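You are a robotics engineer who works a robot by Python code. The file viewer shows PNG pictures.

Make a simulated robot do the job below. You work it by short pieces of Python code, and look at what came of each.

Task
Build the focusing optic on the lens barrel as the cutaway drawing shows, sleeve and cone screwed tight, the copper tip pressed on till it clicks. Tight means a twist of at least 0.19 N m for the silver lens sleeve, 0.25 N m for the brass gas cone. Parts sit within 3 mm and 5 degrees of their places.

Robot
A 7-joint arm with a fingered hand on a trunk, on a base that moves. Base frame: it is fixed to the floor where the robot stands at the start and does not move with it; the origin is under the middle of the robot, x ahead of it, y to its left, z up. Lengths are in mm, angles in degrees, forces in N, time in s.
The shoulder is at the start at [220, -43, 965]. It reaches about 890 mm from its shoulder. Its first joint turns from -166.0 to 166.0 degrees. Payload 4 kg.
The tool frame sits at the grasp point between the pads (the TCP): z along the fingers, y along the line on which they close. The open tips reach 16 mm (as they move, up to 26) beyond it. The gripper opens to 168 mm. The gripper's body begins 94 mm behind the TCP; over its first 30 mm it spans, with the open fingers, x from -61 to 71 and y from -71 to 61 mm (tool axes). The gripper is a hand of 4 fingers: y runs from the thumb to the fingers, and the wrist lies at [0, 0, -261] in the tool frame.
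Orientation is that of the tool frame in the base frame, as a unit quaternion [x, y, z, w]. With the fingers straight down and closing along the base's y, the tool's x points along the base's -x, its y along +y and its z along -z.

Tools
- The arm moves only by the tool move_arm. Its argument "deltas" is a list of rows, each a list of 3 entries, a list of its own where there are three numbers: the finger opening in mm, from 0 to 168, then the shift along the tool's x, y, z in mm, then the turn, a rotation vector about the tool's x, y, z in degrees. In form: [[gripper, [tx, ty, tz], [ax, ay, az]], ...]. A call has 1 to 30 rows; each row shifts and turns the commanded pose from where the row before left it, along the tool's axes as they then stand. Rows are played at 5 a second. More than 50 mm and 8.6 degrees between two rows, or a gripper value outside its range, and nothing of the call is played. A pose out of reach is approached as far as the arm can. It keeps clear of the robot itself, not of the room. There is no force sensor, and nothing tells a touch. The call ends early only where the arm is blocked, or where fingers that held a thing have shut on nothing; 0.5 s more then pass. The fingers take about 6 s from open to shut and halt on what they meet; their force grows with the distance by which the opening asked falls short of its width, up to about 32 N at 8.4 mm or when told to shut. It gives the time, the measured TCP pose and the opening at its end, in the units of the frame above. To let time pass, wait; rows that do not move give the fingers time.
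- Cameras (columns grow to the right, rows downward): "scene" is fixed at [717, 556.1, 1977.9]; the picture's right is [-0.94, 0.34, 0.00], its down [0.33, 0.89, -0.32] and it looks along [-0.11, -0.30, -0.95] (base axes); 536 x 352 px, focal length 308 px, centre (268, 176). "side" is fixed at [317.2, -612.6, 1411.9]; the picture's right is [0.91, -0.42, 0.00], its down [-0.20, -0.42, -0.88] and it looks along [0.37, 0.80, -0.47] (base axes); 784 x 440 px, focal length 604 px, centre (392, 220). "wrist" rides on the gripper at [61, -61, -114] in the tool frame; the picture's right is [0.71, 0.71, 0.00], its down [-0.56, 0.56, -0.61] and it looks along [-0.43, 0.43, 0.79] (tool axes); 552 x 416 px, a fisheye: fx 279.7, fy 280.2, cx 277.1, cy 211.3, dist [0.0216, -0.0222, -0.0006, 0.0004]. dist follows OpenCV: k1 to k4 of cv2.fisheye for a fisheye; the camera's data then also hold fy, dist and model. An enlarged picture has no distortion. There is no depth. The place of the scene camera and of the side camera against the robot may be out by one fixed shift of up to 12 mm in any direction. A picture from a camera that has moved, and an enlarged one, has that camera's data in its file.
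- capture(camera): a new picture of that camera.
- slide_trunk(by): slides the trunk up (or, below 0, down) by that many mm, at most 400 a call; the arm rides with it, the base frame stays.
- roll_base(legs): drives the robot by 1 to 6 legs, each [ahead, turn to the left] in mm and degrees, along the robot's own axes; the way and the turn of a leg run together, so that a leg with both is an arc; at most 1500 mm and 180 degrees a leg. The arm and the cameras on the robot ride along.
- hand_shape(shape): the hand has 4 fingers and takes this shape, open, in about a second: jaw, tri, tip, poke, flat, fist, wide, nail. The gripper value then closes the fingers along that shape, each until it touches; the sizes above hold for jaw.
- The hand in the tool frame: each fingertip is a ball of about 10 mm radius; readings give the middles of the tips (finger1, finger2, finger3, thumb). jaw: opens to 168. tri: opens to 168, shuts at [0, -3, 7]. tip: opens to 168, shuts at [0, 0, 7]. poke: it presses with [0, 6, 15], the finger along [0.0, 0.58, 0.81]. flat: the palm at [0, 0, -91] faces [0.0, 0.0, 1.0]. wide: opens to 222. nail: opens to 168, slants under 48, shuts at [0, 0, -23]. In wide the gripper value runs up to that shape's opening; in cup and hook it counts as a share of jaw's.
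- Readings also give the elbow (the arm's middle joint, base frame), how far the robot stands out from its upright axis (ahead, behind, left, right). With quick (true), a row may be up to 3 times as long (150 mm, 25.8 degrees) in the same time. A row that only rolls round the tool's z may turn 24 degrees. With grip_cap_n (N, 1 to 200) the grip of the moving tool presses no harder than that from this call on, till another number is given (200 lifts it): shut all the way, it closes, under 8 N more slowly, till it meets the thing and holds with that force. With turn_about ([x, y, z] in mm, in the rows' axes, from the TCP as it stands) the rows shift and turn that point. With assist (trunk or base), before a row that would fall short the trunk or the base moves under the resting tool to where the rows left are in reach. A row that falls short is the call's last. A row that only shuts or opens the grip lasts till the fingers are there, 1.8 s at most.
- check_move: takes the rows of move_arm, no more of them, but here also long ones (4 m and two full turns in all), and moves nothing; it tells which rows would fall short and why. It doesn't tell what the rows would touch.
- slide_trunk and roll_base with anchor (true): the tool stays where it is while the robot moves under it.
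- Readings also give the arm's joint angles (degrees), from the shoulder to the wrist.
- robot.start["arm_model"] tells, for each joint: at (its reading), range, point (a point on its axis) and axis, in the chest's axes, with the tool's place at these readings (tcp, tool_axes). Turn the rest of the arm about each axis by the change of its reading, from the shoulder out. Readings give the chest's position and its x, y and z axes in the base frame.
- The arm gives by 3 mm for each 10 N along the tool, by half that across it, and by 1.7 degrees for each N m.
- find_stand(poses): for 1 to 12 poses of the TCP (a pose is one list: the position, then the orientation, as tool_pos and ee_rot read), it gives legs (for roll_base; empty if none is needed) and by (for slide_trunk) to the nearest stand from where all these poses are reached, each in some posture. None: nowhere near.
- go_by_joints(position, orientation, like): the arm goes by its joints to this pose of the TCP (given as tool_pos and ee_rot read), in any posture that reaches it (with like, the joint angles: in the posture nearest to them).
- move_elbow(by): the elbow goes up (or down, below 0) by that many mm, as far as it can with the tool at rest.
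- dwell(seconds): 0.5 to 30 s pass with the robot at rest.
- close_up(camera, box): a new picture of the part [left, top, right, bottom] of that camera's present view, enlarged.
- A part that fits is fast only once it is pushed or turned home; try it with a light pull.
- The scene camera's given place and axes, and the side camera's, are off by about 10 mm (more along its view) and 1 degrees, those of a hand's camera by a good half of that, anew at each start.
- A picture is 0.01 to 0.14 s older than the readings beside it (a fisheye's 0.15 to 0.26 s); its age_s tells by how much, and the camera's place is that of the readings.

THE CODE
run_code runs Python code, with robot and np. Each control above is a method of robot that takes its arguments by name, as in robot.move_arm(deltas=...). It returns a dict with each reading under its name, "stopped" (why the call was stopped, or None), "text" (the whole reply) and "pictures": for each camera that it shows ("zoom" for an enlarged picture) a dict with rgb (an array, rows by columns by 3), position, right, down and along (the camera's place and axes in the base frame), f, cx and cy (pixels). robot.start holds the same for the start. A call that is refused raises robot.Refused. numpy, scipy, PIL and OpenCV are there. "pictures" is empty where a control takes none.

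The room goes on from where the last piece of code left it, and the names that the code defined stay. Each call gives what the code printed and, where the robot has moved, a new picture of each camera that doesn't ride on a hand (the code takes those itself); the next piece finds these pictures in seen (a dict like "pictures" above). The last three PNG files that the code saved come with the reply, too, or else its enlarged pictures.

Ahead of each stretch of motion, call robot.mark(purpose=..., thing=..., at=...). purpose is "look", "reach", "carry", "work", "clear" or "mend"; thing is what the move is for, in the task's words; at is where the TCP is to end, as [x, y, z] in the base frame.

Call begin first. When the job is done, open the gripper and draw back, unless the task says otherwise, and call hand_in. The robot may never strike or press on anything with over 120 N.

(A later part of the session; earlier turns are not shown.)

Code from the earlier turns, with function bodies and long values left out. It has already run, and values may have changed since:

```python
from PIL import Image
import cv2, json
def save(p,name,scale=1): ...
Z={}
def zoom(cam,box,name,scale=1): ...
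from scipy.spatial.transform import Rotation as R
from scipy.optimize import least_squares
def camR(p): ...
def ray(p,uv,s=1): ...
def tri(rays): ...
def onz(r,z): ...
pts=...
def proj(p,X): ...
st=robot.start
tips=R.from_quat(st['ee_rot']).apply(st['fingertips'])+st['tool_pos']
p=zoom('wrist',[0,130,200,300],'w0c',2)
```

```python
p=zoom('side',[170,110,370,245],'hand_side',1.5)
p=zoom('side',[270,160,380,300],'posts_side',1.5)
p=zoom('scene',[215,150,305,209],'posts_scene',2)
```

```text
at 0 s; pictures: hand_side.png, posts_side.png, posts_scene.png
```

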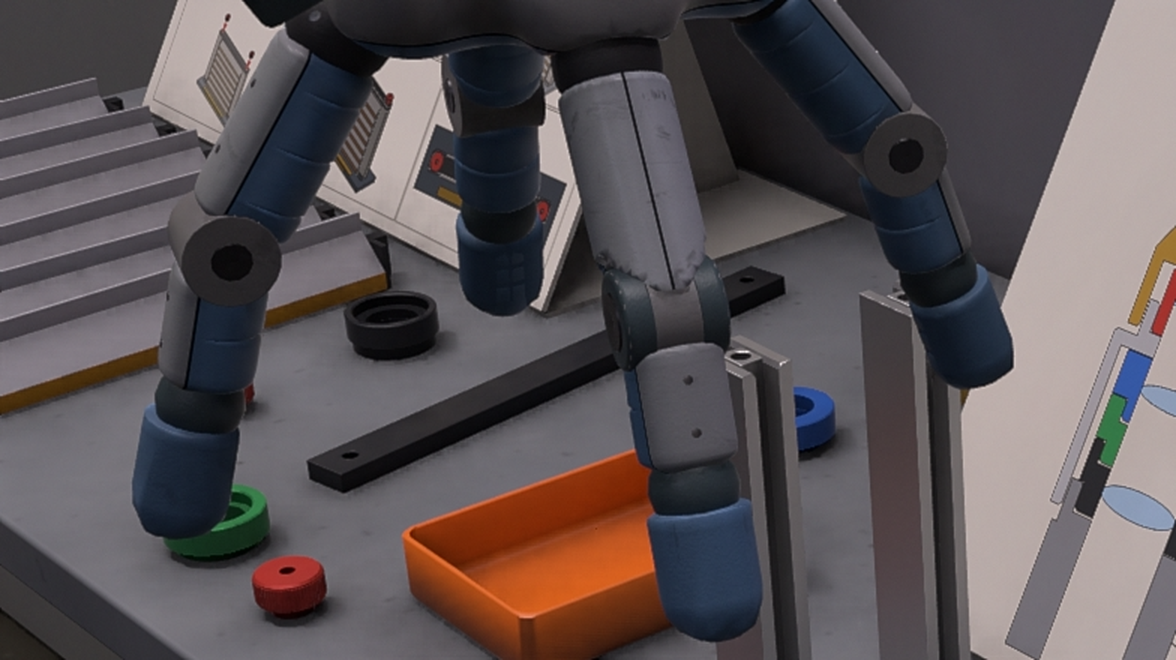

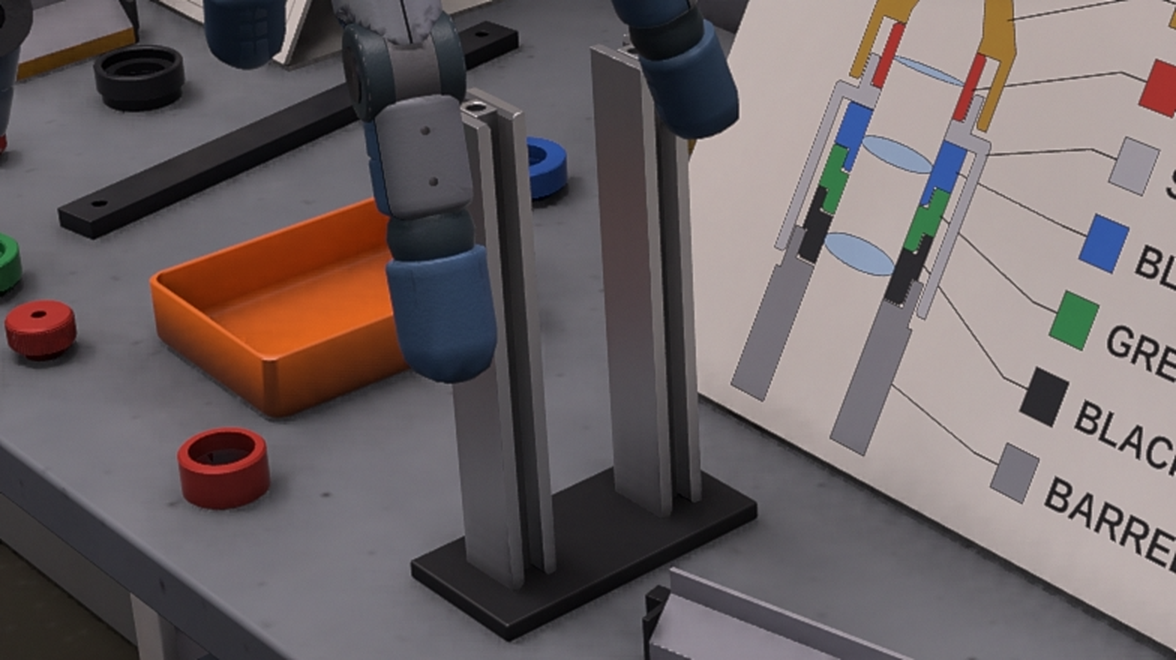

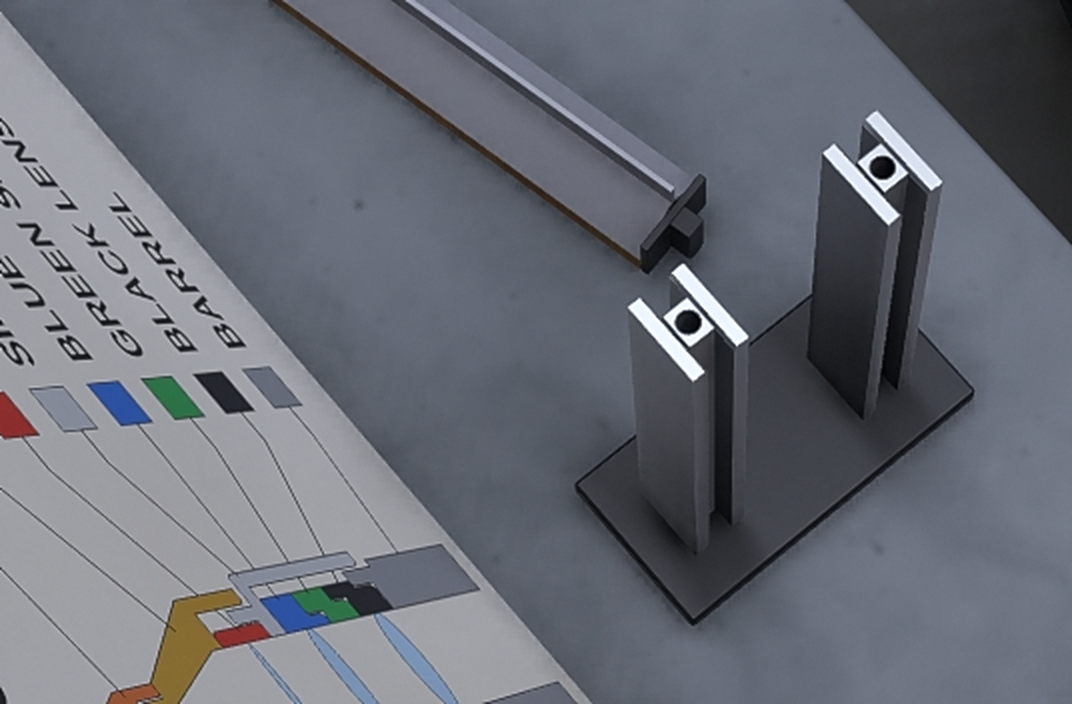

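```python
def camof(p):
    pos=np.array(p['position'])
    if np.linalg.norm(pos-[717,556.1,1977.9])<2: return 'scene'
    if np.linalg.norm(pos-[317.2,-612.6,1411.9])<2: return 'side'
    return 'wrist'
def stopkey(p): return tuple(np.round(p['position'],1))
CAL={'scene':np.zeros(6),'side':np.zeros(6),'wrist':np.zeros(6)}; STOP={}
def cpose(p,cal=None,stop=None):
    cal=cal or CAL; stop=STOP if stop is None else stop
    if '_R' not in p: p['_R']=camR(p); p['_c']=camof(p); p['_k']=stopkey(p)
    c=cal[p['_c']]; R0=p['_R']
    if p['_c']=='wrist' and p['_k'] in stop: c=c+stop[p['_k']]
    return np.array(p['position'],float)+R0@c[:3], R0@cv2.Rodrigues(np.radians(c[3:]))[0]
def C(p):
    if isinstance(p,str): p=Z[p]
    o,M=cpose(p); q={k:v for k,v in p.items() if k[0]!='_'}; q.update(position=o,right=M[:,0],down=M[:,1],along=M[:,2]); return q
def projc(p,c):
    c=np.atleast_2d(c)
    if p.get('model')=='fisheye':
        r=np.hypot(c[:,0],c[:,1]);t=np.arctan2(r,c[:,2]);k=p['dist'];td=t*(1+k[0]*t**2+k[1]*t**4+k[2]*t**6+k[3]*t**8)
        return np.stack([p['cx']+p['f']*td*c[:,0]/r,p['cy']+p['fy']*td*c[:,1]/r],1)
    return np.stack([p['cx']+p['f']*c[:,0]/c[:,2],p['cy']+p.get('fy',p['f'])*c[:,1]/c[:,2]],1)
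OBS=[]
def ob(name,*l,sig=1.0):
    for n,uv,s in l: OBS.append((name,n,np.array(uv,float)/s,sig))
for k,v in pts.items(): ob(k,*v)
ob('red',('w0a',(843,530),2),('posts_side',(223,448),1.5))
ob('post1',('w0a',(482,1048),2),('posts_side',(476,106),1.5),('posts_scene',(882,167),2))
ob('post2',('w0b',(1017,710),2),('posts_scene',(688,322),2))
ob('spot1',('w0a',(671,515),2),('posts_side',(326,494),1.5),('p3_scene',(219,52),2))
ob('spot2',('w0b',(486,45),2),('posts_scene',(358,205),2))
ob('sq_bar',('w0b',(526,291),2),('posts_side',(1015,473),1.5),('posts_scene',(272,387),2))
ob('sq_blk',('w0b',(500,384),2),('posts_side',(1044,397),1.5),('posts_scene',(223,392),2))
ob('sq_grn',('w0b',(474,480),2),('posts_side',(1074,321),1.5),('posts_scene',(173,397),2))
ob('sq_blu',('w0b',(446,582),2),('posts_side',(1104,243),1.5),('posts_scene',(119,403),2))
ob('sq_sil',('w0b',(416,688),2),('posts_side',(1135,166),1.5),('posts_scene',(63,409),2))
ob('dr_c1',('w0b',(738,293),2),('posts_side',(864,456),1.5),('posts_scene',(443,544),2))
ob('dr_c2',('w0b',(789,311),2),('posts_side',(830,438),1.5),('posts_scene',(480,589),2))
ob('pl_c1',('w0a',(290,335),2),('posts_side',(509,627),1.5),sig=1.5)
ob('pl_c2',('w0a',(482,415),2),('posts_side',(412,564),1.5),('posts_scene',(974,391),2),sig=1.5)
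ob('pl_c3',('w0a',(73,643),2),('posts_side',(757,505),1.5),('posts_scene',(575,485),2),sig=1.5)
ob('yel_c1',('w0c',(300,302),2),('robot_side',(1063,654),1.5),sig=2)
ob('yel_c2',('w0c',(307,325),2),('robot_side',(1070,644),1.5),sig=2)
ob('yel_c3',('barrel_scene',(259,412),2),('robot_side',(842,541),1.5),sig=1.5)
ob('rod1',('w0c',(516,807),2),('robot_side',(870,322),1.5),('barrel_scene',(26,213),2),sig=2)
ob('board_tr',('sleeve_scene',(424,292),2),('robot_side',(870,217),1.5),sig=1.5)
ob('board_br',('barrel_scene',(420,659),2),('robot_side',(760,488),1.5),sig=2)
# hand points
HOBS=[]  # (func(hp)->world, pic, uv, sig)
def T(st): 
    Rt=R.from_quat(st['ee_rot']).as_matrix(); t=np.array(st['tool_pos']); return lambda x:Rt@np.array(x,float)+t
T0=T(st); ft=np.array(st['fingertips'])
def hob(f,n,uv,s,sig): HOBS.append((f,n,np.array(uv,float)/s,sig))
for i,n,uv,s,sg in [(0,'hand_side',(181,492),1.5,4),(3,'hand_side',(710,590),1.5,4),(2,'hand_side',(971,346),1.5,4),(1,'hand_side',(501,274),1.5,4),
   (1,'hand_scene',(640,627),2,3),(2,'hand_scene',(185,452),2,3),(0,'hand_scene',(830,240),2,3),
   (0,'w0',(858,148),2,2.5),(3,'w0',(279,138),2,2.5),(1,'w0',(748,534),2,2),(2,'w0',(378,534),2,2)]:
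    hob(lambda hp,i=i:T0(ft[i]+[0,0,hp[3]]),n,uv,s,sg)
hob(lambda hp:T0([hp[0],-hp[1],hp[2]]),'hand_side',(232,262),1.5,1.5)
hob(lambda hp:T0([hp[0],-hp[1],hp[2]]),'w0',(909,248),2,1.5)
hob(lambda hp:T0([hp[0],hp[1],hp[2]]),'hand_scene',(810,150),2,1.2)
hob(lambda hp:T0([-hp[0],-hp[1],hp[2]]),'hand_side',(906,156),1.5,1.5)
hob(lambda hp:T0([-hp[0],hp[1],hp[2]]),'hand_scene',(259,331),2,1.2)
hob(lambda hp:T0([-hp[1],hp[0],hp[2]]),'hand_scene',(596,458),2,1.5)
SAMEZ=[['boltA','boltB','boltC'],['spot1','spot2'],['pl_c1','pl_c2','pl_c3'],['post1','post2'],['yel_c1','yel_c2','yel_c3'],['dr_c1','dr_c2']]
PRI=[]  # (name, xyz, sigma3)
HP=np.array([78,11,-45,0.]); P={}
def BA(verbose=True):
    global HP
    names=sorted({o[0] for o in OBS})
    for n in names:
        if n not in P: P[n]=tri([ray(C(o[1]),o[2]) for o in OBS if o[0]==n])[0]
    pics=sorted({o[1] for o in OBS}|{o[1] for o in HOBS})
    for n in pics: cpose(Z[n])
    stops=sorted({Z[n]['_k'] for n in pics if Z[n]['_c']=='wrist'})
    x0=np.r_[CAL['scene'],CAL['side'],CAL['wrist'],HP,np.concatenate([STOP.get(k,np.zeros(6)) for k in stops]),np.concatenate([P[n] for n in names])]
    nh=len(HP); ix={n:i for i,n in enumerate(names)}
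    byp={n:[j for j,o in enumerate(OBS) if o[1]==n] for n in pics}
    UV=np.array([o[2] for o in OBS]);SG=np.array([o[3] for o in OBS]);PI=np.array([ix[o[0]] for o in OBS])
    def un(x):
        cal={'scene':x[:6],'side':x[6:12],'wrist':x[12:18]};hp=x[18:18+nh];a=18+nh
        stp={k:x[a+6*i:a+6*i+6] for i,k in enumerate(stops)};X=x[a+6*len(stops):].reshape(-1,3);return cal,hp,stp,X
    def res(x):
        cal,hp,stp,X=un(x);ps={n:cpose(Z[n],cal,stp) for n in pics}
        E=np.zeros((len(OBS),2))
        for n,js in byp.items():
            if js: o,M=ps[n];E[js]=(projc(Z[n],(X[PI[js]]-o)@M)-UV[js])/SG[js,None]
        r=[E.ravel()]
        for f,n,uv,sg in HOBS: o,M=ps[n];r.append((projc(Z[n],(f(hp)-o)@M)[0]-uv)/sg)
        r+= [cal['scene']/[12,12,16,1,1,1],cal['side']/[12,12,16,1,1,1],cal['wrist']/[4,4,6,.6,.6,.6],[hp[3]/1.5]]
        for k in stops: r.append(stp[k]/[.5,.5,.5,.12,.12,.12])
        for g in SAMEZ:
            z=np.array([X[ix[n],2] for n in g]); r.append((z-z.mean())/0.2)
        for n,xyz,sg in PRI: r.append((X[ix[n]]-xyz)/np.array(sg))
        return np.concatenate(r)
    s=least_squares(res,x0,loss='soft_l1',f_scale=2,x_scale='jac')
    cal,hp,stp,X=un(s.x);CAL.update(cal);STOP.update(stp);HP=hp
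    for n in names:P[n]=X[ix[n]]
    cov=np.linalg.pinv(s.jac.T@s.jac);sd=un(np.sqrt(np.diag(cov)))
    print('cost',s.cost,'n',len(s.fun),len(x0))
    for k in CAL: print(k,CAL[k],sd[0][k])
    print('hp',HP)
    for j,o in enumerate(OBS+HOBS):
        e=s.fun[2*j:2*j+2]
        if np.linalg.norm(e)>2: print('  big',o[0] if isinstance(o[0],str) else 'hand',o[1],o[2],e)
    if verbose:
        for n in names: print(n,P[n],sd[3][ix[n]])
BA()
```

```text
cost 11.199391353877239 n 218 115
scene [-7.38  1.34 29.72  0.05 -1.11  0.66] [3.41 4.72 5.76 0.27 0.18 0.19]
side [ 3.93  8.95  0.16  0.15 -0.23 -0.07] [2.35 3.07 3.85 0.23 0.18 0.16]
wrist [-3.1   4.77  0.8  -0.38  0.56  0.05] [0.89 1.23 1.49 0.24 0.22 0.21]
hp [ 75.14  10.02 -48.19   0.01]
barhole [473.81 588.97 833.85] [2.24 3.68 3.43]
barrel_top [ 708.96 -113.97  880.05] [1.83 1.55 2.38]
black [519.15 724.68 841.74] [2.68 4.47 3.87]
board_br [783.54 -19.01 832.7 ] [2.54 2.41 3.91]
board_tr [ 922.72   29.53 1086.07] [2.75 2.1  2.77]
boltA [663.66 -92.32 839.29] [1.63 1.58 2.56]
boltB [ 687.02 -159.42  839.35] [1.82 1.65 2.57]
boltC [ 754.05 -135.87  839.31] [2.17 1.74 2.57]
dr_c1 [695.82 236.52 837.06] [1.89 2.06 2.74]
dr_c2 [689.65 254.47 837.07] [1.89 2.13 2.75]
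nut1 [428.48 476.75 841.64] [1.9  3.06 3.06]
pl_c1 [539.94 193.53 830.29] [1.35 1.86 2.72]
pl_c2 [520.48 247.23 830.3 ] [1.39 2.04 2.71]
pl_c3 [649.57 231.66 830.29] [1.79 2.08 2.72]
post1 [ 552.48  227.95 1013.87] [1.07 1.52 1.96]
post2 [ 617.51  250.81 1013.84] [1.38 1.71 1.98]
red [473.29 337.59 841.42] [1.48 2.36 2.75]
rod1 [ 835.89  -85.16 1042.68] [2.46 1.8  2.31]
sleeve_top [992.69 -78.5  881.04] [3.27 2.14 2.61]
spot1 [506.35 316.65 824.12] [1.5  2.34 2.77]
spot2 [683.04 115.14 824.11] [1.81 1.69 2.76]
sq_bar [729.24 174.81 855.12] [1.95 1.85 2.62]
sq_blk [743.45 179.9  881.27] [1.98 1.83 2.52]
sq_blu [771.84 190.21 933.49] [2.05 1.82 2.35]
sq_grn [757.5  184.96 907.18] [2.01 1.82 2.43]
sq_sil [786.17 195.22 959.44] [2.09 1.82 2.29]
yel_c1 [ 878.84 -306.07  839.02] [3.67 2.79 2.92]
yel_c2 [ 891.95 -301.56  839.02] [3.77 2.8  2.92]
yel_c3 [ 807.19 -123.3   839.01] [2.52 2.11 2.92]
at 0 s; pictures: none, as the robot has not moved
```

```python
ex=P['dr_c1']-P['dr_c2']; ey=P['sq_sil']-P['sq_bar']; ey/=np.linalg.norm(ey)
ex=np.cross(ey,[0,0,1.]); ex/=np.linalg.norm(ex); print(ex,ey)
o=P['dr_c1']
s=8
us=np.arange(-85,15,1/s); vs=np.arange(240,-5,-1/s)
U,V=np.meshgrid(us,vs); X=o+U[...,None]*ex+V[...,None]*ey
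out=np.zeros(U.shape+(3,),np.uint8)
for n in ['posts_side','d2','d1']:
    q=C(n); uv=proj(q,X.reshape(-1,3)).reshape(U.shape+(2,))-0.5
    im=cv2.remap(np.asarray(q['rgb']).astype(np.uint8),uv[...,0].astype(np.float32),uv[...,1].astype(np.float32),cv2.INTER_CUBIC)
    m=(uv[...,0]>2)&(uv[...,0]<781)&(uv[...,1]>2)&(uv[...,1]<437); out[m]=im[m]
DR=out; print(out.shape)
Image.fromarray(out[:1000]).save('dr1.png');Image.fromarray(out[960:]).save('dr2.png')
def dia(n,a,b,z,s): return np.linalg.norm(onz(ray(C(n),a,s),z)-onz(ray(C(n),b,s),z))
print('blue',dia('p1_scene',(544,262),(694,262),841,2),'cone',dia('p1_scene',(285,470),(464,470),845,2),'tip',dia('p1_scene',(250,253),(315,253),836,2))
print('barrel',dia('barrel_side',(453,128),(742,143),880,1.5),dia('barrel_side',(518,165),(669,178),873,1.5))
for n,uv in dict(a=(528,470),b=(748,378),c=(610,194),d=(424,340),e=(462,410)).items(): print(n,onz(ray(C('robot_scene'),uv,2),880))
for n,pn,uv,z in [('blue','p1_scene',(619,262),842),('cone','p1_scene',(374,470),845),('tip','p1_scene',(282,253),836),('green','p3_scene',(803,615),840)]:
    print(n,onz(ray(C(pn),uv,2),z))
```

```text
[ 0.34 -0.94  0.  ] [0.47 0.17 0.87]
(1960, 800, 3)
blue 43.131375497932 cone 50.55353178143548 tip 18.861352516938616
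barrel 48.39367167443521 25.296464688048754
a [154.24 192.04 880.  ]
b [-123.28  177.41  880.  ]
c [-101.15  -97.96  880.  ]
d [188.83   4.33 880.  ]
e [188.23 100.43 880.  ]
blue [657.84 541.14 842.  ]
cone [743.6  569.22 845.  ]
tip [748.07 504.82 836.  ]
green [410.23 548.24 840.  ]
at 0 s; pictures: dr1.png, dr2.png
```

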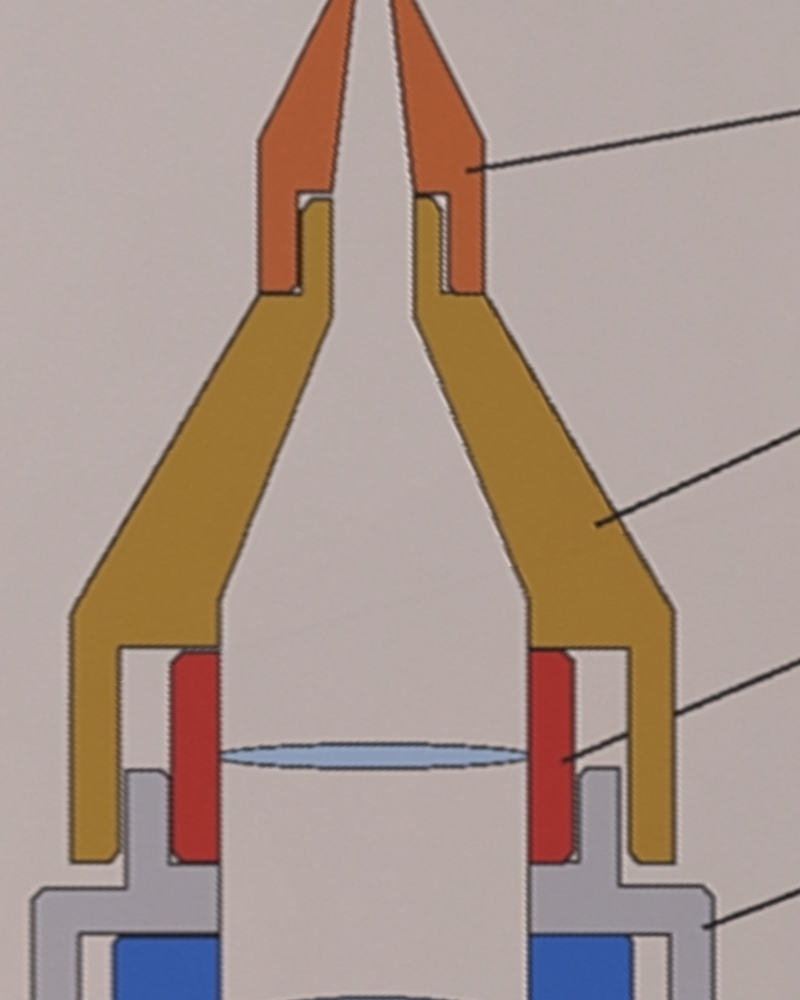

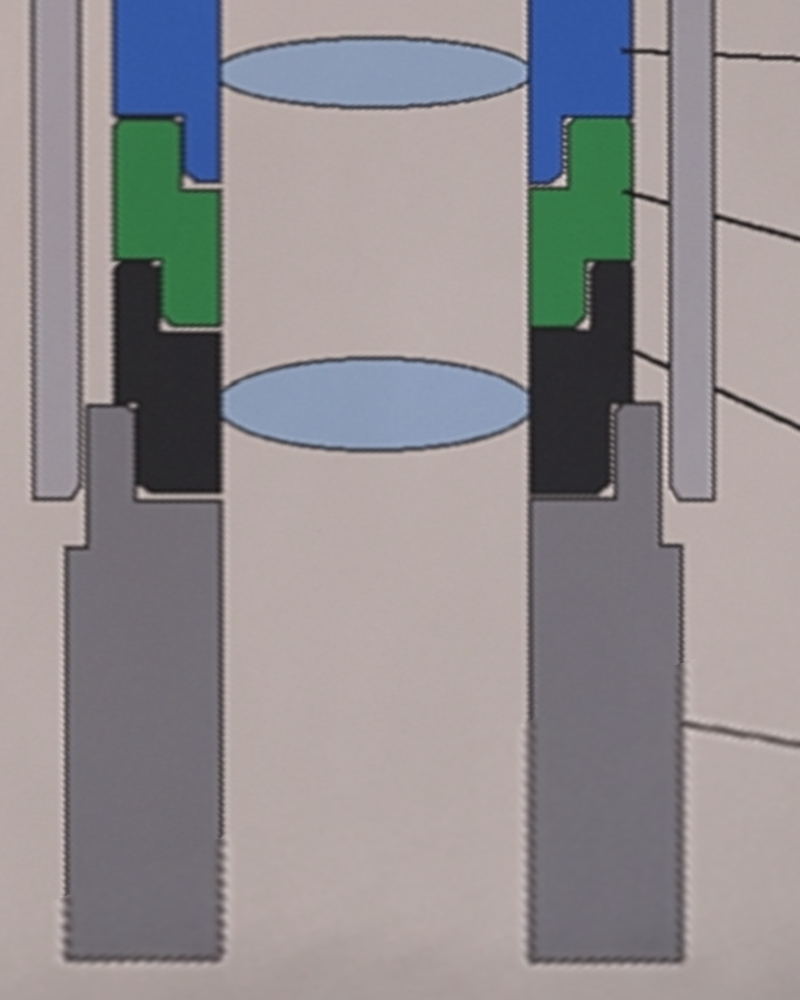

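```python
sc=C('scene0'); sd=C('side0')
n_=np.array([np.cos(np.radians(19.6)),np.sin(np.radians(19.6))]); b_=np.array([-n_[1],n_[0]])
ab=lambda X:np.array([X[:2]@n_,X[:2]@b_,X[2]])
for nm,pn,uv,s in [('edge','barrel_scene',(660,0),2),('edge','barrel_scene',(1072,452),2),('edge','p3_scene',(445,0),2),('edge','p3_scene',(1072,675),2),('back','sleeve_scene',(0,278),2),('back','p1_scene',(0,595),2),('board2 corner','p2_scene',(309,635),2),('nut2','p2_scene',(760,280),2),('blade','p2_scene',(720,700),2),('blade','p2_scene',(1072,325),2),('bar','p2_scene',(250,400),2)]:
    X=onz(ray(C(pn),uv,s),824); print(nm,X,ab(X))
X=onz(ray(C('robot_side'),(232,585),1.5),0);print('leg',X,ab(X))
X=onz(ray(C('w0'),(420,98),2),0);print('leg2',X,ab(X))
print('board tl',tri([ray(C('robot_side'),(578,136),1.5),ray(sc,(592,606),2.5)]))
print('rod2',onz(ray(sc,(343,159),2.5),1043))
for z in (905,925,945):
    print(z,[np.linalg.norm(onz(ray(C('robot_scene'),uv,2),z)[:2]-[220,-43]).round(0) for uv in [(340,285),(350,320),(380,336)]],[np.linalg.norm(onz(ray(C('robot_side'),uv,1.5),z)[:2]-[220,-43]).round(0) for uv in [(209,580),(190,620),(130,655)]])
def quat(yaw): return (R.from_euler('z',yaw,degrees=True)*R.from_quat([0,1,0,0])).as_quat()
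def pose(p,yaw): return [float(x) for x in list(p)+list(quat(yaw))]
L=[pose([519,725,845],45),pose([519,725,960],45),pose([709,-114,890],0),pose([709,-114,1060],0),pose([744,569,845],30),pose([744,569,960],30),pose([473,338,845],30),pose([410,548,845],30)]
print(robot.find_stand(poses=L)['text'])
print(robot.find_stand(poses=L+[pose([993,-78,860],0),pose([993,-78,960],0)])['text'])
zoom('scene',[270,290,365,352],'b2_scene',2)
zoom('side',[170,20,330,180],'b2_side',1.5)
zoom('wrist',[400,0,552,100],'w0d',1.5)
```

```text
edge [ 627.62 -239.72  824.  ] [ 510.84 -436.37  824.  ]
edge [551.89 -17.31 824.  ] [ 514.11 -201.44  824.  ]
edge [429.49 326.6  824.  ] [514.16 163.6  824.  ]
edge [335.9  593.78 824.  ] [515.62 446.7  824.  ]
back [1119.14 -184.57  824.  ] [ 992.38 -549.29  824.  ]
back [855.91 563.99 824.  ] [995.51 244.19 824.  ]
board2 corner [590.07 722.54 824.  ] [798.25 482.73 824.  ]
nut2 [431.49 682.04 824.  ] [635.28 497.77 824.  ]
blade [490.43 776.71 824.  ] [722.56 567.19 824.  ]
blade [354.11 723.51 824.  ] [576.29 562.81 824.  ]
bar [580.82 660.95 824.  ] [768.88 427.82 824.  ]
leg [ 237.82 1049.43    0.  ] [576.08 908.85   0.  ]
leg2 [ 667.62 -180.83    0.  ] [ 568.28 -394.3     0.  ]
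board tl (array([ 784.15,  417.24, 1084.87]), [1.59, 1.59])
rod2 [ 923.88 -312.61 1043.  ]
905 [np.float64(55.0), np.float64(47.0), np.float64(45.0)] [np.float64(63.0), np.float64(39.0), np.float64(25.0)]
925 [np.float64(54.0), np.float64(58.0), np.float64(59.0)] [np.float64(57.0), np.float64(51.0), np.float64(47.0)]
945 [np.float64(58.0), np.float64(70.0), np.float64(73.0)] [np.float64(61.0), np.float64(68.0), np.float64(69.0)]
legs: [[0.0, 45.0], [212.1, 0.0], [0.0, -15.0]]
by: 0.0
legs: None
by: None
at 0 s; pictures: scene, side, b2_scene.png, b2_side.png, w0d.png
```

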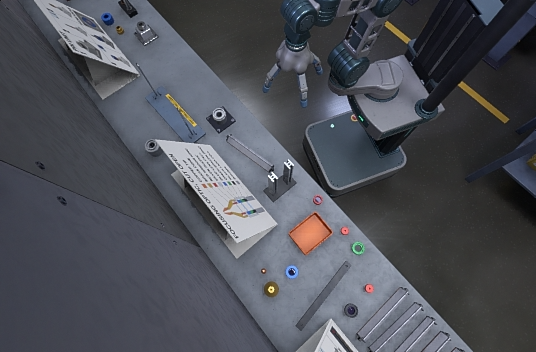

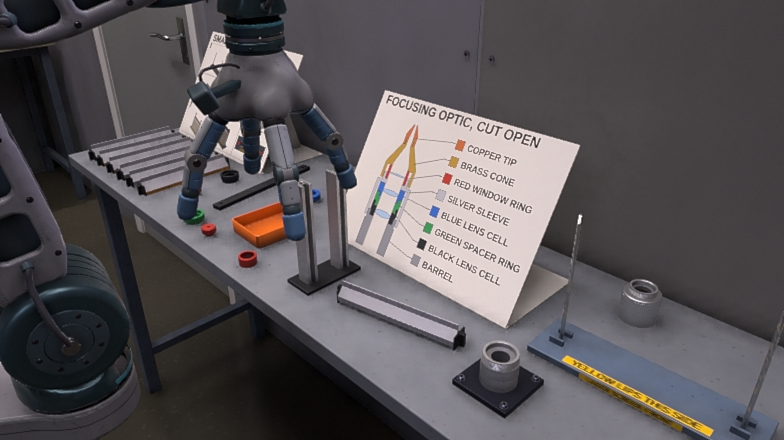

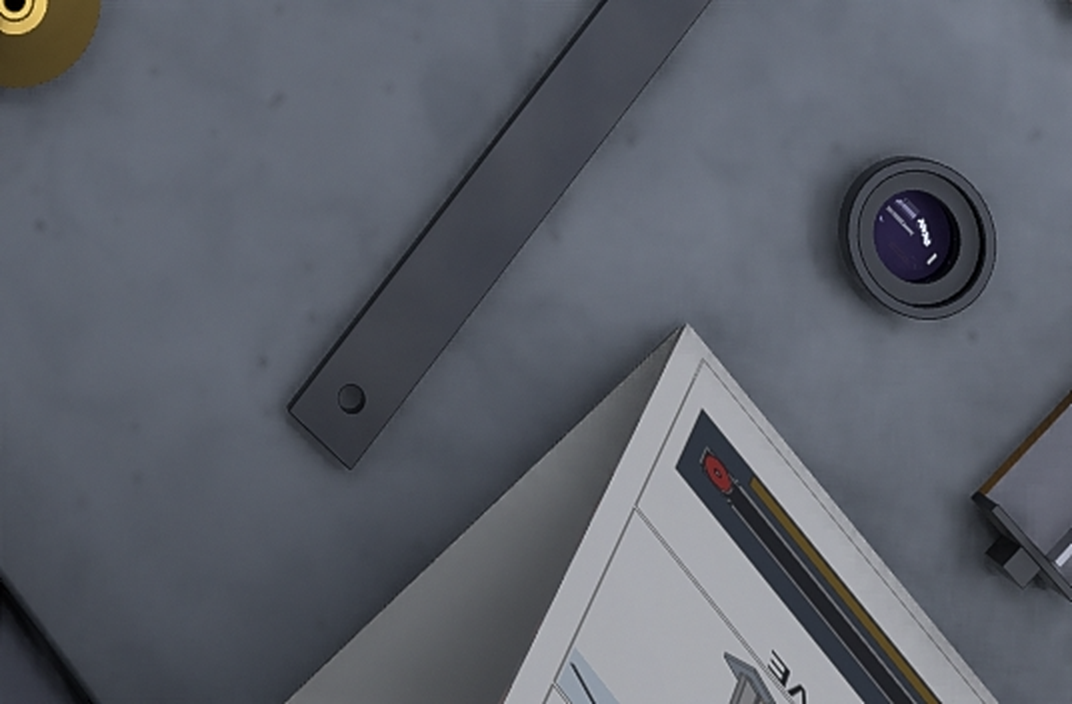

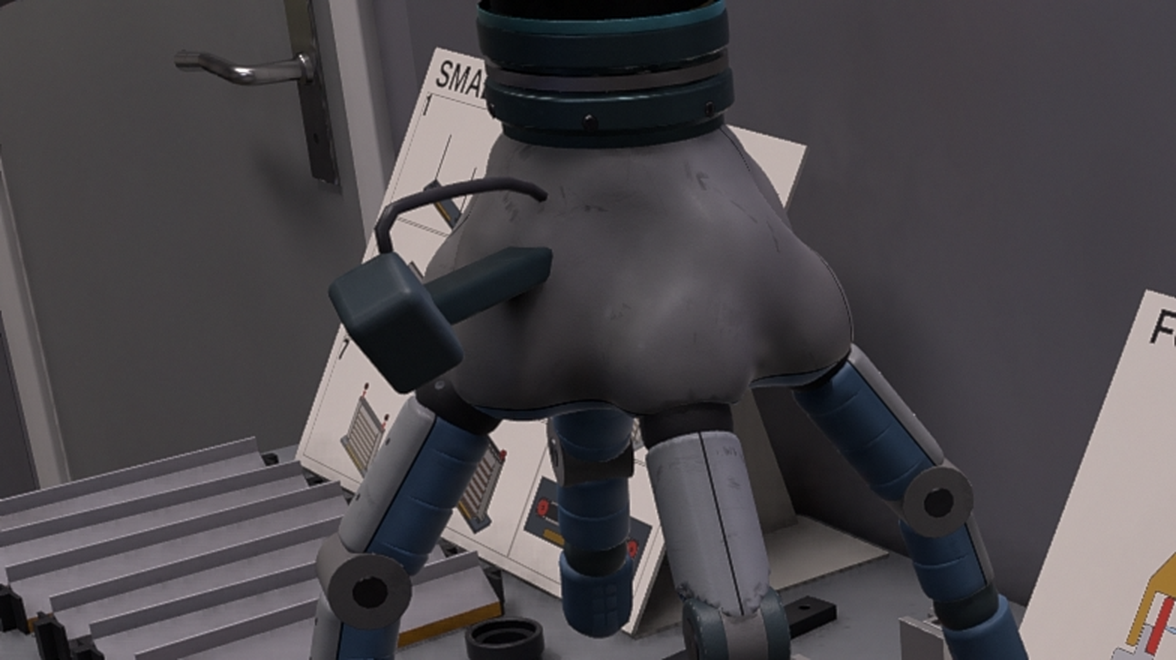

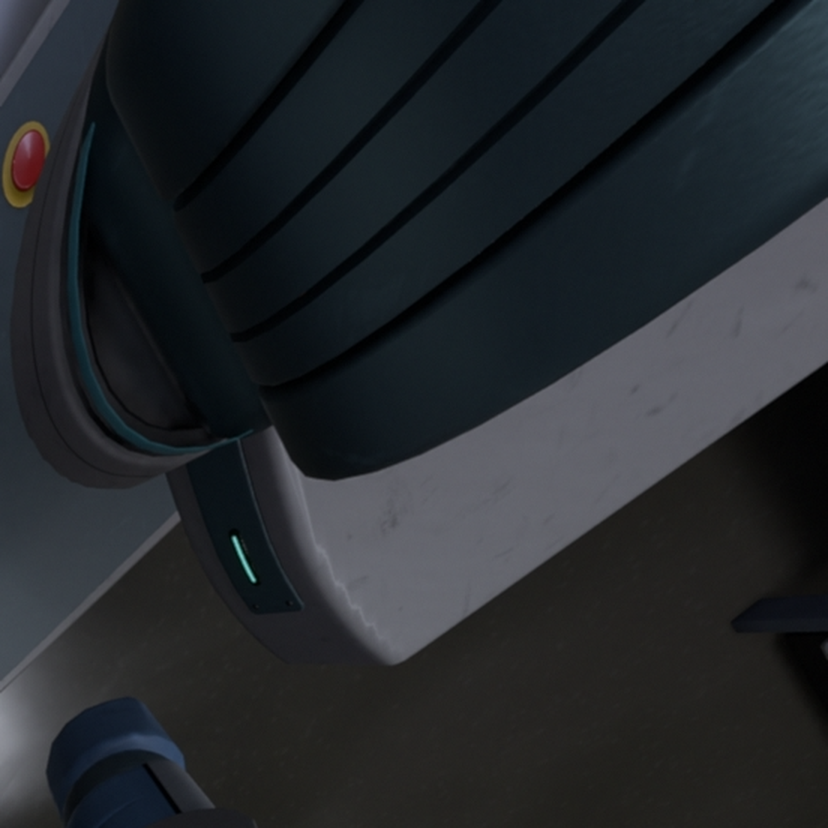

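```python
AM=robot.start['arm_model']
def fk(q):
    Rm=np.eye(3);t=np.zeros(3);pts=[]
    for i in range(7):
        p=np.array(AM['point'][i]);a=np.array(AM['axis'][i]);a=a/np.linalg.norm(a)
        pts.append(Rm@p+t)
        Ri=cv2.Rodrigues(a*np.radians(q[i]-AM['at'][i]))[0]
        t=Rm@(p-Ri@p)+t;Rm=Rm@Ri
    return Rm@np.array(AM['tcp'])+t, Rm@np.array(AM['tool_axes']).T, np.array(pts)
for q4 in (2,10,20,30,40,50,60):
    q=list(AM['at']);q[3]=q4;_,_,pp=fk(q);print(q4,np.linalg.norm(pp[5]-pp[2]))
for z in (785,845,1000,1060):
  for x in (700,730,750,760,770,780):
    r=robot.check_move(deltas=[[100,[-(600-453.7),0,1117.5-z],[0,0,0]],[100,[-(x-600),0,0],[0,0,0]]]);print(z,x,r['text'][:230].replace('\n',' | '))
```

```text
2 549.7513409653818
10 552.7657138530365
20 552.7532990754687
30 548.5420513264322
40 540.1642062919066
50 527.6839111051228
60 511.1967711946927
785 700 every row is in reach | fingertips at the last pose, as now bent (base frame): [[607.0, -1.0, 777.0], [700.0, 92.0, 777.0], [793.0, -1.0, 777.0], [700.0, -94.0, 777.0]]
785 730 every row is in reach | fingertips at the last pose, as now bent (base frame): [[637.0, -1.0, 777.0], [730.0, 92.0, 777.0], [823.0, -1.0, 777.0], [730.0, -94.0, 777.0]]
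785 750 every row is in reach | fingertips at the last pose, as now bent (base frame): [[657.0, -1.0, 777.0], [750.0, 92.0, 777.0], [843.0, -1.0, 777.0], [750.0, -94.0, 777.0]]
785 760 every row is in reach | fingertips at the last pose, as now bent (base frame): [[667.0, -1.0, 777.0], [760.0, 92.0, 777.0], [853.0, -1.0, 777.0], [760.0, -94.0, 777.0]]
785 770 every row is in reach | fingertips at the last pose, as now bent (base frame): [[677.0, -1.0, 777.0], [770.0, 92.0, 777.0], [863.0, -1.0, 777.0], [770.0, -94.0, 777.0]]
785 780 every row is in reach | fingertips at the last pose, as now bent (base frame): [[687.0, -1.0, 777.0], [780.0, 92.0, 777.0], [873.0, -1.0, 777.0], [780.0, -94.0, 777.0]]
845 700 every row is in reach | fingertips at the last pose, as now bent (base frame): [[607.0, -1.0, 837.0], [700.0, 92.0, 837.0], [793.0, -1.0, 837.0], [700.0, -94.0, 837.0]]
845 730 every row is in reach | fingertips at the last pose, as now bent (base frame): [[637.0, -1.0, 837.0], [730.0, 92.0, 837.0], [823.0, -1.0, 837.0], [730.0, -94.0, 837.0]]
845 750 every row is in reach | fingertips at the last pose, as now bent (base frame): [[657.0, -1.0, 837.0], [750.0, 92.0, 837.0], [843.0, -1.0, 837.0], [750.0, -94.0, 837.0]]
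845 760 every row is in reach | fingertips at the last pose, as now bent (base frame): [[667.0, -1.0, 837.0], [760.0, 92.0, 837.0], [853.0, -1.0, 837.0], [760.0, -94.0, 837.0]]
845 770 every row is in reach | fingertips at the last pose, as now bent (base frame): [[677.0, -1.0, 837.0], [770.0, 92.0, 837.0], [863.0, -1.0, 837.0], [770.0, -94.0, 837.0]]
845 780 would fall short: row 2 (row 2: the arm can't take that pose from this posture; short by 5.0 mm and 0.0 degrees; the last pose is in reach with the trunk moved by 50.0 mm; with assist the robot looks for a place from which the row
1000 700 every row is in reach | fingertips at the last pose, as now bent (base frame): [[607.0, -1.0, 992.0], [700.0, 92.0, 992.0], [793.0, -1.0, 992.0], [700.0, -94.0, 992.0]]
1000 730 every row is in reach | fingertips at the last pose, as now bent (base frame): [[637.0, -1.0, 992.0], [730.0, 92.0, 992.0], [823.0, -1.0, 992.0], [730.0, -94.0, 992.0]]
1000 750 would fall short: row 2 (row 2: the arm can't take that pose from this posture; short by 13.0 mm and 0.0 degrees; the last pose is in reach with the trunk moved by 50.0 mm; with assist the robot looks for a place from which the ro
1000 760 would fall short: row 2 (row 2: the arm can't take that pose from this posture; short by 24.0 mm and 0.0 degrees; no clear posture reaches the last pose from here; it does with the base 100.0 mm ahead and 0.0 to the left; it does 
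1000 770 would fall short: row 2 (row 2: the arm can't take that pose from this posture; short by 33.0 mm and 0.0 degrees; no clear posture reaches the last pose from here; it does with the base 100.0 mm ahead and 0.0 to the left; it does 
1000 780 would fall short: row 2 (row 2: the arm can't take that pose from this posture; short by 44.0 mm and 0.0 degrees; no clear posture reaches the last pose from here; it does with the base 100.0 mm ahead and 0.0 to the left; it does 
1060 700 every row is in reach | fingertips at the last pose, as now bent (base frame): [[607.0, -1.0, 1052.0], [700.0, 92.0, 1052.0], [793.0, -1.0, 1052.0], [700.0, -94.0, 1052.0]]
1060 730 would fall short: row 2 (row 2: the arm can't take that pose from this posture; short by 23.0 mm and 0.0 degrees; the last pose is in reach with the trunk moved by 50.0 mm; with assist the robot looks for a place from which the ro
1060 750 would fall short: row 2 (row 2: the arm can't take that pose from this posture; short by 43.0 mm and 0.0 degrees; no clear posture reaches the last pose from here; it does with the base 100.0 mm ahead and 0.0 to the left; it does 
1060 760 would fall short: row 2 (row 2: the arm can't take that pose from this posture; short by 53.0 mm and 0.0 degrees; no clear posture reaches the last pose from here; it does with the base 100.0 mm ahead and 0.0 to the left; it does 
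1060 770 would fall short: row 2 (row 2: the arm can't take that pose from this posture; short by 63.0 mm and 0.0 degrees; no clear posture reaches the last pose from here; it does with the base 100.0 mm ahead and 0.0 to the left; it does 
1060 780 would fall short: row 2 (row 2: joint 6 at its end (1 is at the shoulder); short by 73.0 mm and 0.0 degrees; no clear posture reaches the last pose from here; it does with the base 100.0 mm ahead and 0.0 to the left; it does with
at 0 s; pictures: scene, side
```

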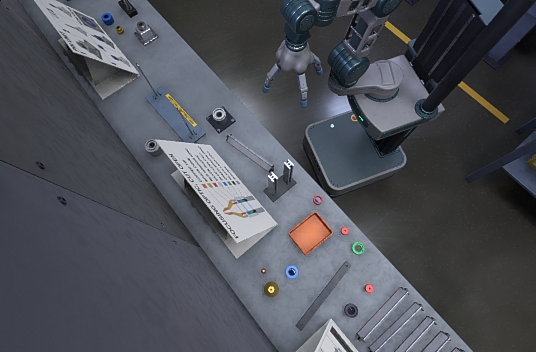

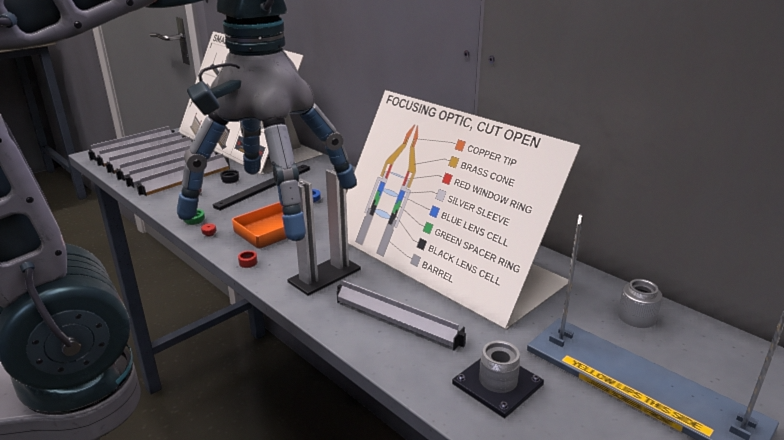

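```python
def Ry(yaw): return R.from_quat(quat(yaw))
def rows_from(p0,R0,seq):
    rows=[];p=np.array(p0,float);Rc=R0
    for (pn,Rn,g) in seq:
        pn=np.array(pn,float)
        rows.append([float(g),[float(v) for v in Rc.inv().apply(pn-p)],[float(v) for v in (Rc.inv()*Rn).as_rotvec(degrees=True)]]);p=pn;Rc=Rn
    return rows
def AB(a,b,z): return np.r_[a*n_+b*b_,z]
def sim(wps,base=(267,49,21),dz=55):
    Rb=R.from_euler('z',-base[2],degrees=True)
    seq=[(Rb.apply(np.array(p,float)-[base[0],base[1],dz]),Ry(y-base[2]),64) for p,y in wps]
    return robot.check_move(deltas=rows_from(st['tool_pos'],R.from_quat(st['ee_rot']),seq))['text'][:500]
print(sim([(AB(700,250,1100),0),([519,725,950],-25),([519,725,845],-25),([519,725,930],-25),(AB(700,250,1075),-40),(AB(700,-100,1075),-60),([709,-114,1000],-83),([709,-114,895],-83)]))
print(sim([(AB(660,-345,1050),-30),(AB(760,-480,1020),-25),([993,-78,960],-25),([993,-78,860],-25),([993,-78,960],-25),(AB(760,-480,1020),0),([709,-114,1000],50),([709,-114,900],50)]))
print(sim([(AB(700,100,1080),-20),([473,338,1000],-25),([473,338,842],-25),([473,338,1080],-25),(AB(700,0,1090),-60),([709,-114,1000],-83)]))
print(sim([(AB(700,100,1100),-50),(AB(780,280,1080),-80),([748,505,960],-115),([748,505,842],-115),([748,505,960],-115),(AB(780,280,1080),-100),(AB(700,0,1090),-90),([709,-114,1000],-83)]))
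# camera housing extent
q=C('b2_side')
for uv in [(329,290),(385,252),(405,392),(463,355),(378,235)]:
    o,d=ray(q,uv,1.5); c=np.array([453.7,0,0]); nn=np.array([1,-1,0])/2**.5
    print(uv,[(np.linalg.norm((X:=o+d*((c+nn*w-o)@nn)/(d@nn))[:2]-c[:2]).round(0),(X[2]-1117.5).round(0)) for w in (-15,0,15)])
```

```text
every row is in reach
fingertips at the last pose, as now bent (base frame): [[377.0, -221.0, 832.0], [445.0, -333.0, 832.0], [332.0, -401.0, 832.0], [265.0, -288.0, 832.0]]
every row is in reach
fingertips at the last pose, as now bent (base frame): [[274.0, -356.0, 837.0], [310.0, -230.0, 837.0], [436.0, -266.0, 837.0], [400.0, -392.0, 837.0]]
every row is in reach
fingertips at the last pose, as now bent (base frame): [[377.0, -221.0, 937.0], [445.0, -334.0, 937.0], [332.0, -401.0, 937.0], [265.0, -289.0, 937.0]]
every row is in reach
fingertips at the last pose, as now bent (base frame): [[377.0, -221.0, 937.0], [445.0, -334.0, 937.0], [332.0, -401.0, 937.0], [264.0, -289.0, 937.0]]
(329, 290) [(np.float64(96.0), np.float64(137.0)), (np.float64(114.0), np.float64(143.0)), (np.float64(133.0), np.float64(149.0))]
(385, 252) [(np.float64(76.0), np.float64(140.0)), (np.float64(94.0), np.float64(146.0)), (np.float64(114.0), np.float64(152.0))]
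(405, 392) [(np.float64(76.0), np.float64(108.0)), (np.float64(94.0), np.float64(115.0)), (np.float64(114.0), np.float64(123.0))]
(463, 355) [(np.float64(54.0), np.float64(110.0)), (np.float64(72.0), np.float64(117.0)), (np.float64(93.0), np.float64(125.0))]
(378, 235) [(np.float64(77.0), np.float64(144.0)), (np.float64(95.0), np.float64(150.0)), (np.float64(115.0), np.float64(156.0))]
at 0 s; pictures: scene, side
```

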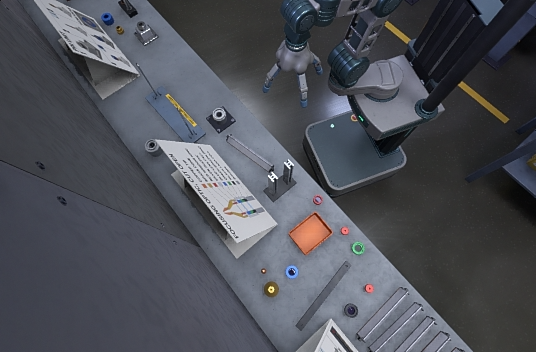

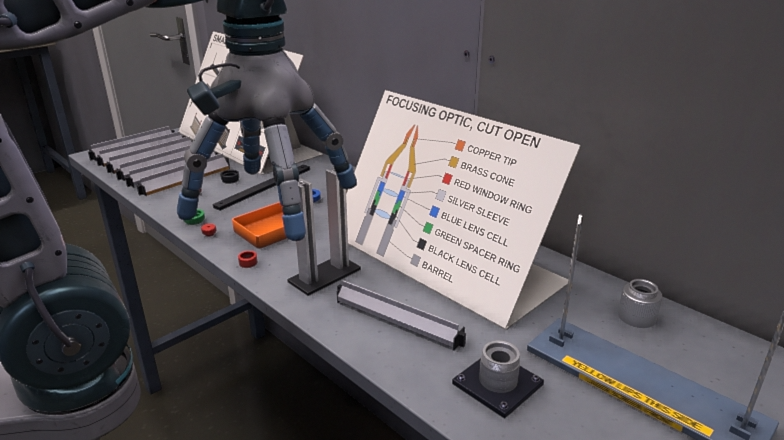

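```python
def show(r):
    global last
    last=r
    e=(R.from_quat(r['ee_rot'])*R.from_quat([0,1,0,0]).inv()).as_euler('zyx',degrees=True)
    print('t',r['clock'],'stopped',r['stopped'],'pos',r['tool_pos'],'yaw,ry,rx',e,'w',r['gripper_width'])
    print('  tips',np.array(r['fingertips']).tolist(),'q',list(map(float,r['joint angles'])),'base',r['robot x, y, heading'],'chest',r['chest position'])
robot.mark(purpose='reach',thing='black lens cell',at=[519,725,847])
r=robot.slide_trunk(by=55);show(r)
r=robot.roll_base(legs=[[273,21]]);show(r);print(r['text'])
S={'s0':st,'s1':r}
p=robot.capture(camera='wrist')['pictures']['wrist'];Z['w1']=p;save(p,'w1.png',2);print(p['position'])
```

```text
t 1.3 stopped None pos [454.2, -0.4, 1171.7] yaw,ry,rx [ 0.    0.11 -0.  ] w 167.9
  tips [[92.5, 0.1, 6.9], [-0.7, 93.1, 7.0], [-93.1, 0.0, 7.3], [0.0, -92.6, 7.3]] q [15.1, -25.4, -17.0, 99.9, 0.0, 97.1, -79.6] base [0.4, 1.1, -0.3] chest [-0.1, 0.8, 1099.6]
t 3.5 stopped None pos [697.9, 211.3, 1171.7] yaw,ry,rx [20.87 -0.11  0.02] w 167.9
  tips [[92.5, 0.1, 6.9], [-0.7, 93.1, 7.0], [-93.1, 0.0, 7.3], [0.0, -92.6, 7.3]] q [15.1, -25.4, -17.0, 99.9, 0.0, 97.1, -79.7] base [272.5, 46.3, 20.8] chest [272.5, 49.3, 1099.9]
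clock: 3.5
tool_pos: [697.9, 211.3, 1171.7]
ee_rot: [-0.181, 0.983, 0.0, 0.001]
gripper_width: 167.9
shape: jaw
fingertips: [[92.5, 0.1, 6.9], [-0.7, 93.1, 7.0], [-93.1, 0.0, 7.3], [0.0, -92.6, 7.3]]
joint angles: [15.1, -25.4, -17.0, 99.9, 0.0, 97.1, -79.7]
elbow: [459.3, 64.2, 1361.6]
trunk travel left (down, up): [-584.0, 6.0]
robot x, y, heading: [272.5, 46.3, 20.8]
stands out: [559.0, 260.0, 267.0, 267.0]
chest position: [272.5, 49.3, 1099.9]
chest axes: [[0.9346, 0.3556, -0.0005], [-0.3556, 0.9346, -0.0002], [0.0004, 0.0003, 1.0]]
[ 662.7  132.9 1285.6]
at 3 s; pictures: scene, side, w1.png
```

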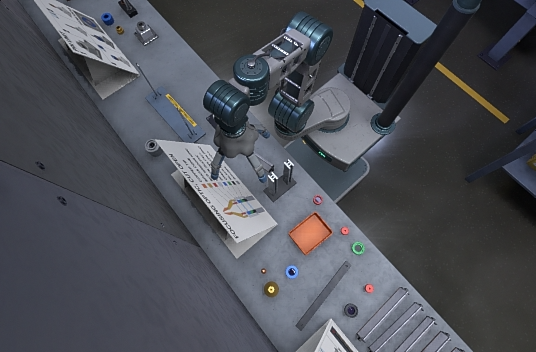

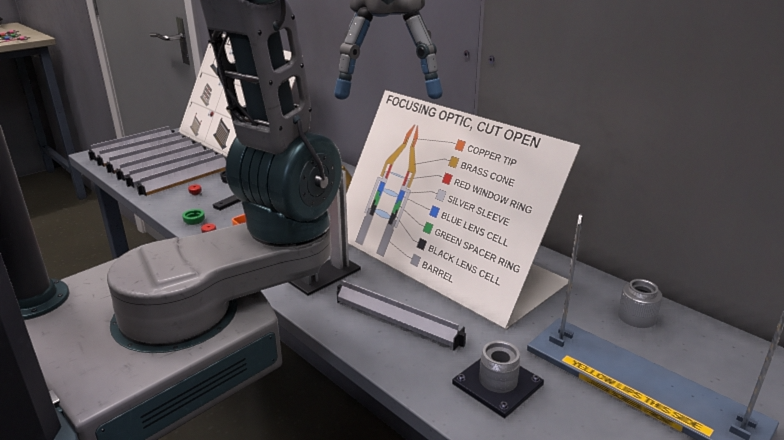

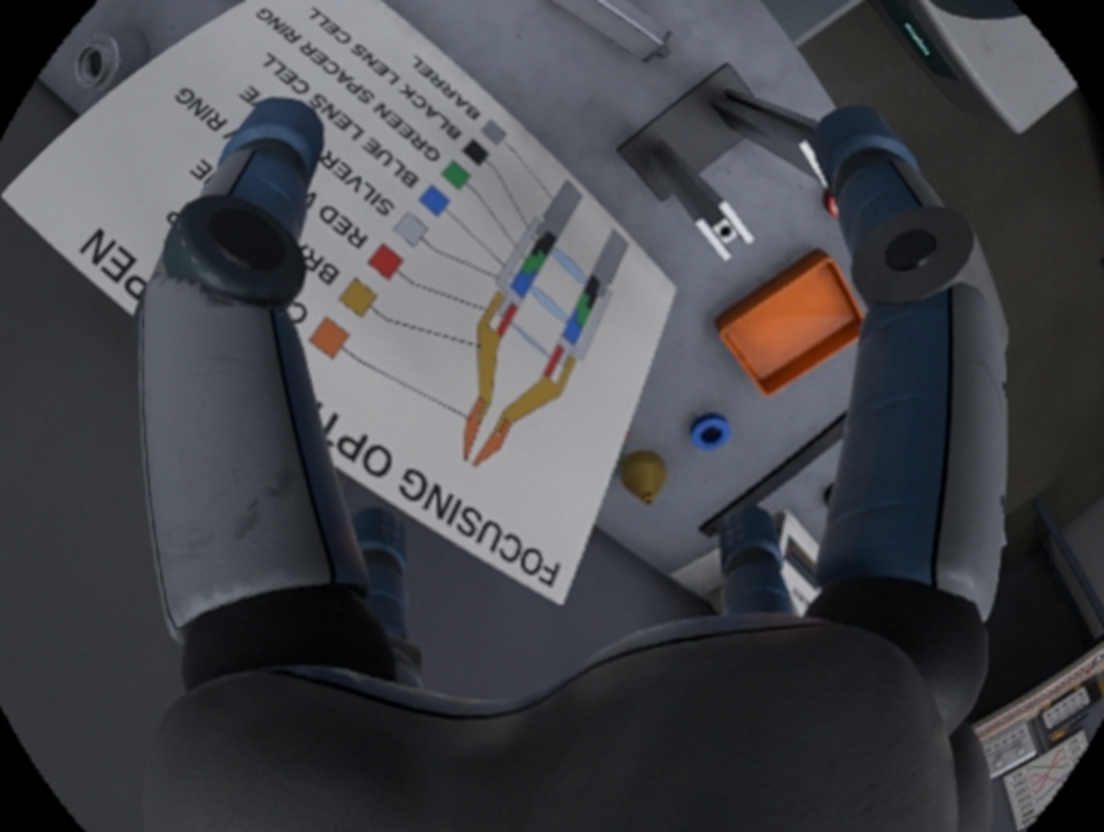

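```python
zoom('wrist',[170,50,390,200],'w1a',2)
zoom('wrist',[270,190,420,310],'w1b',2)
zoom('side',[322,25,453,103],'hand1_side',1.5)
```

```text
at 3 s; pictures: w1a.png, w1b.png, hand1_side.png
```

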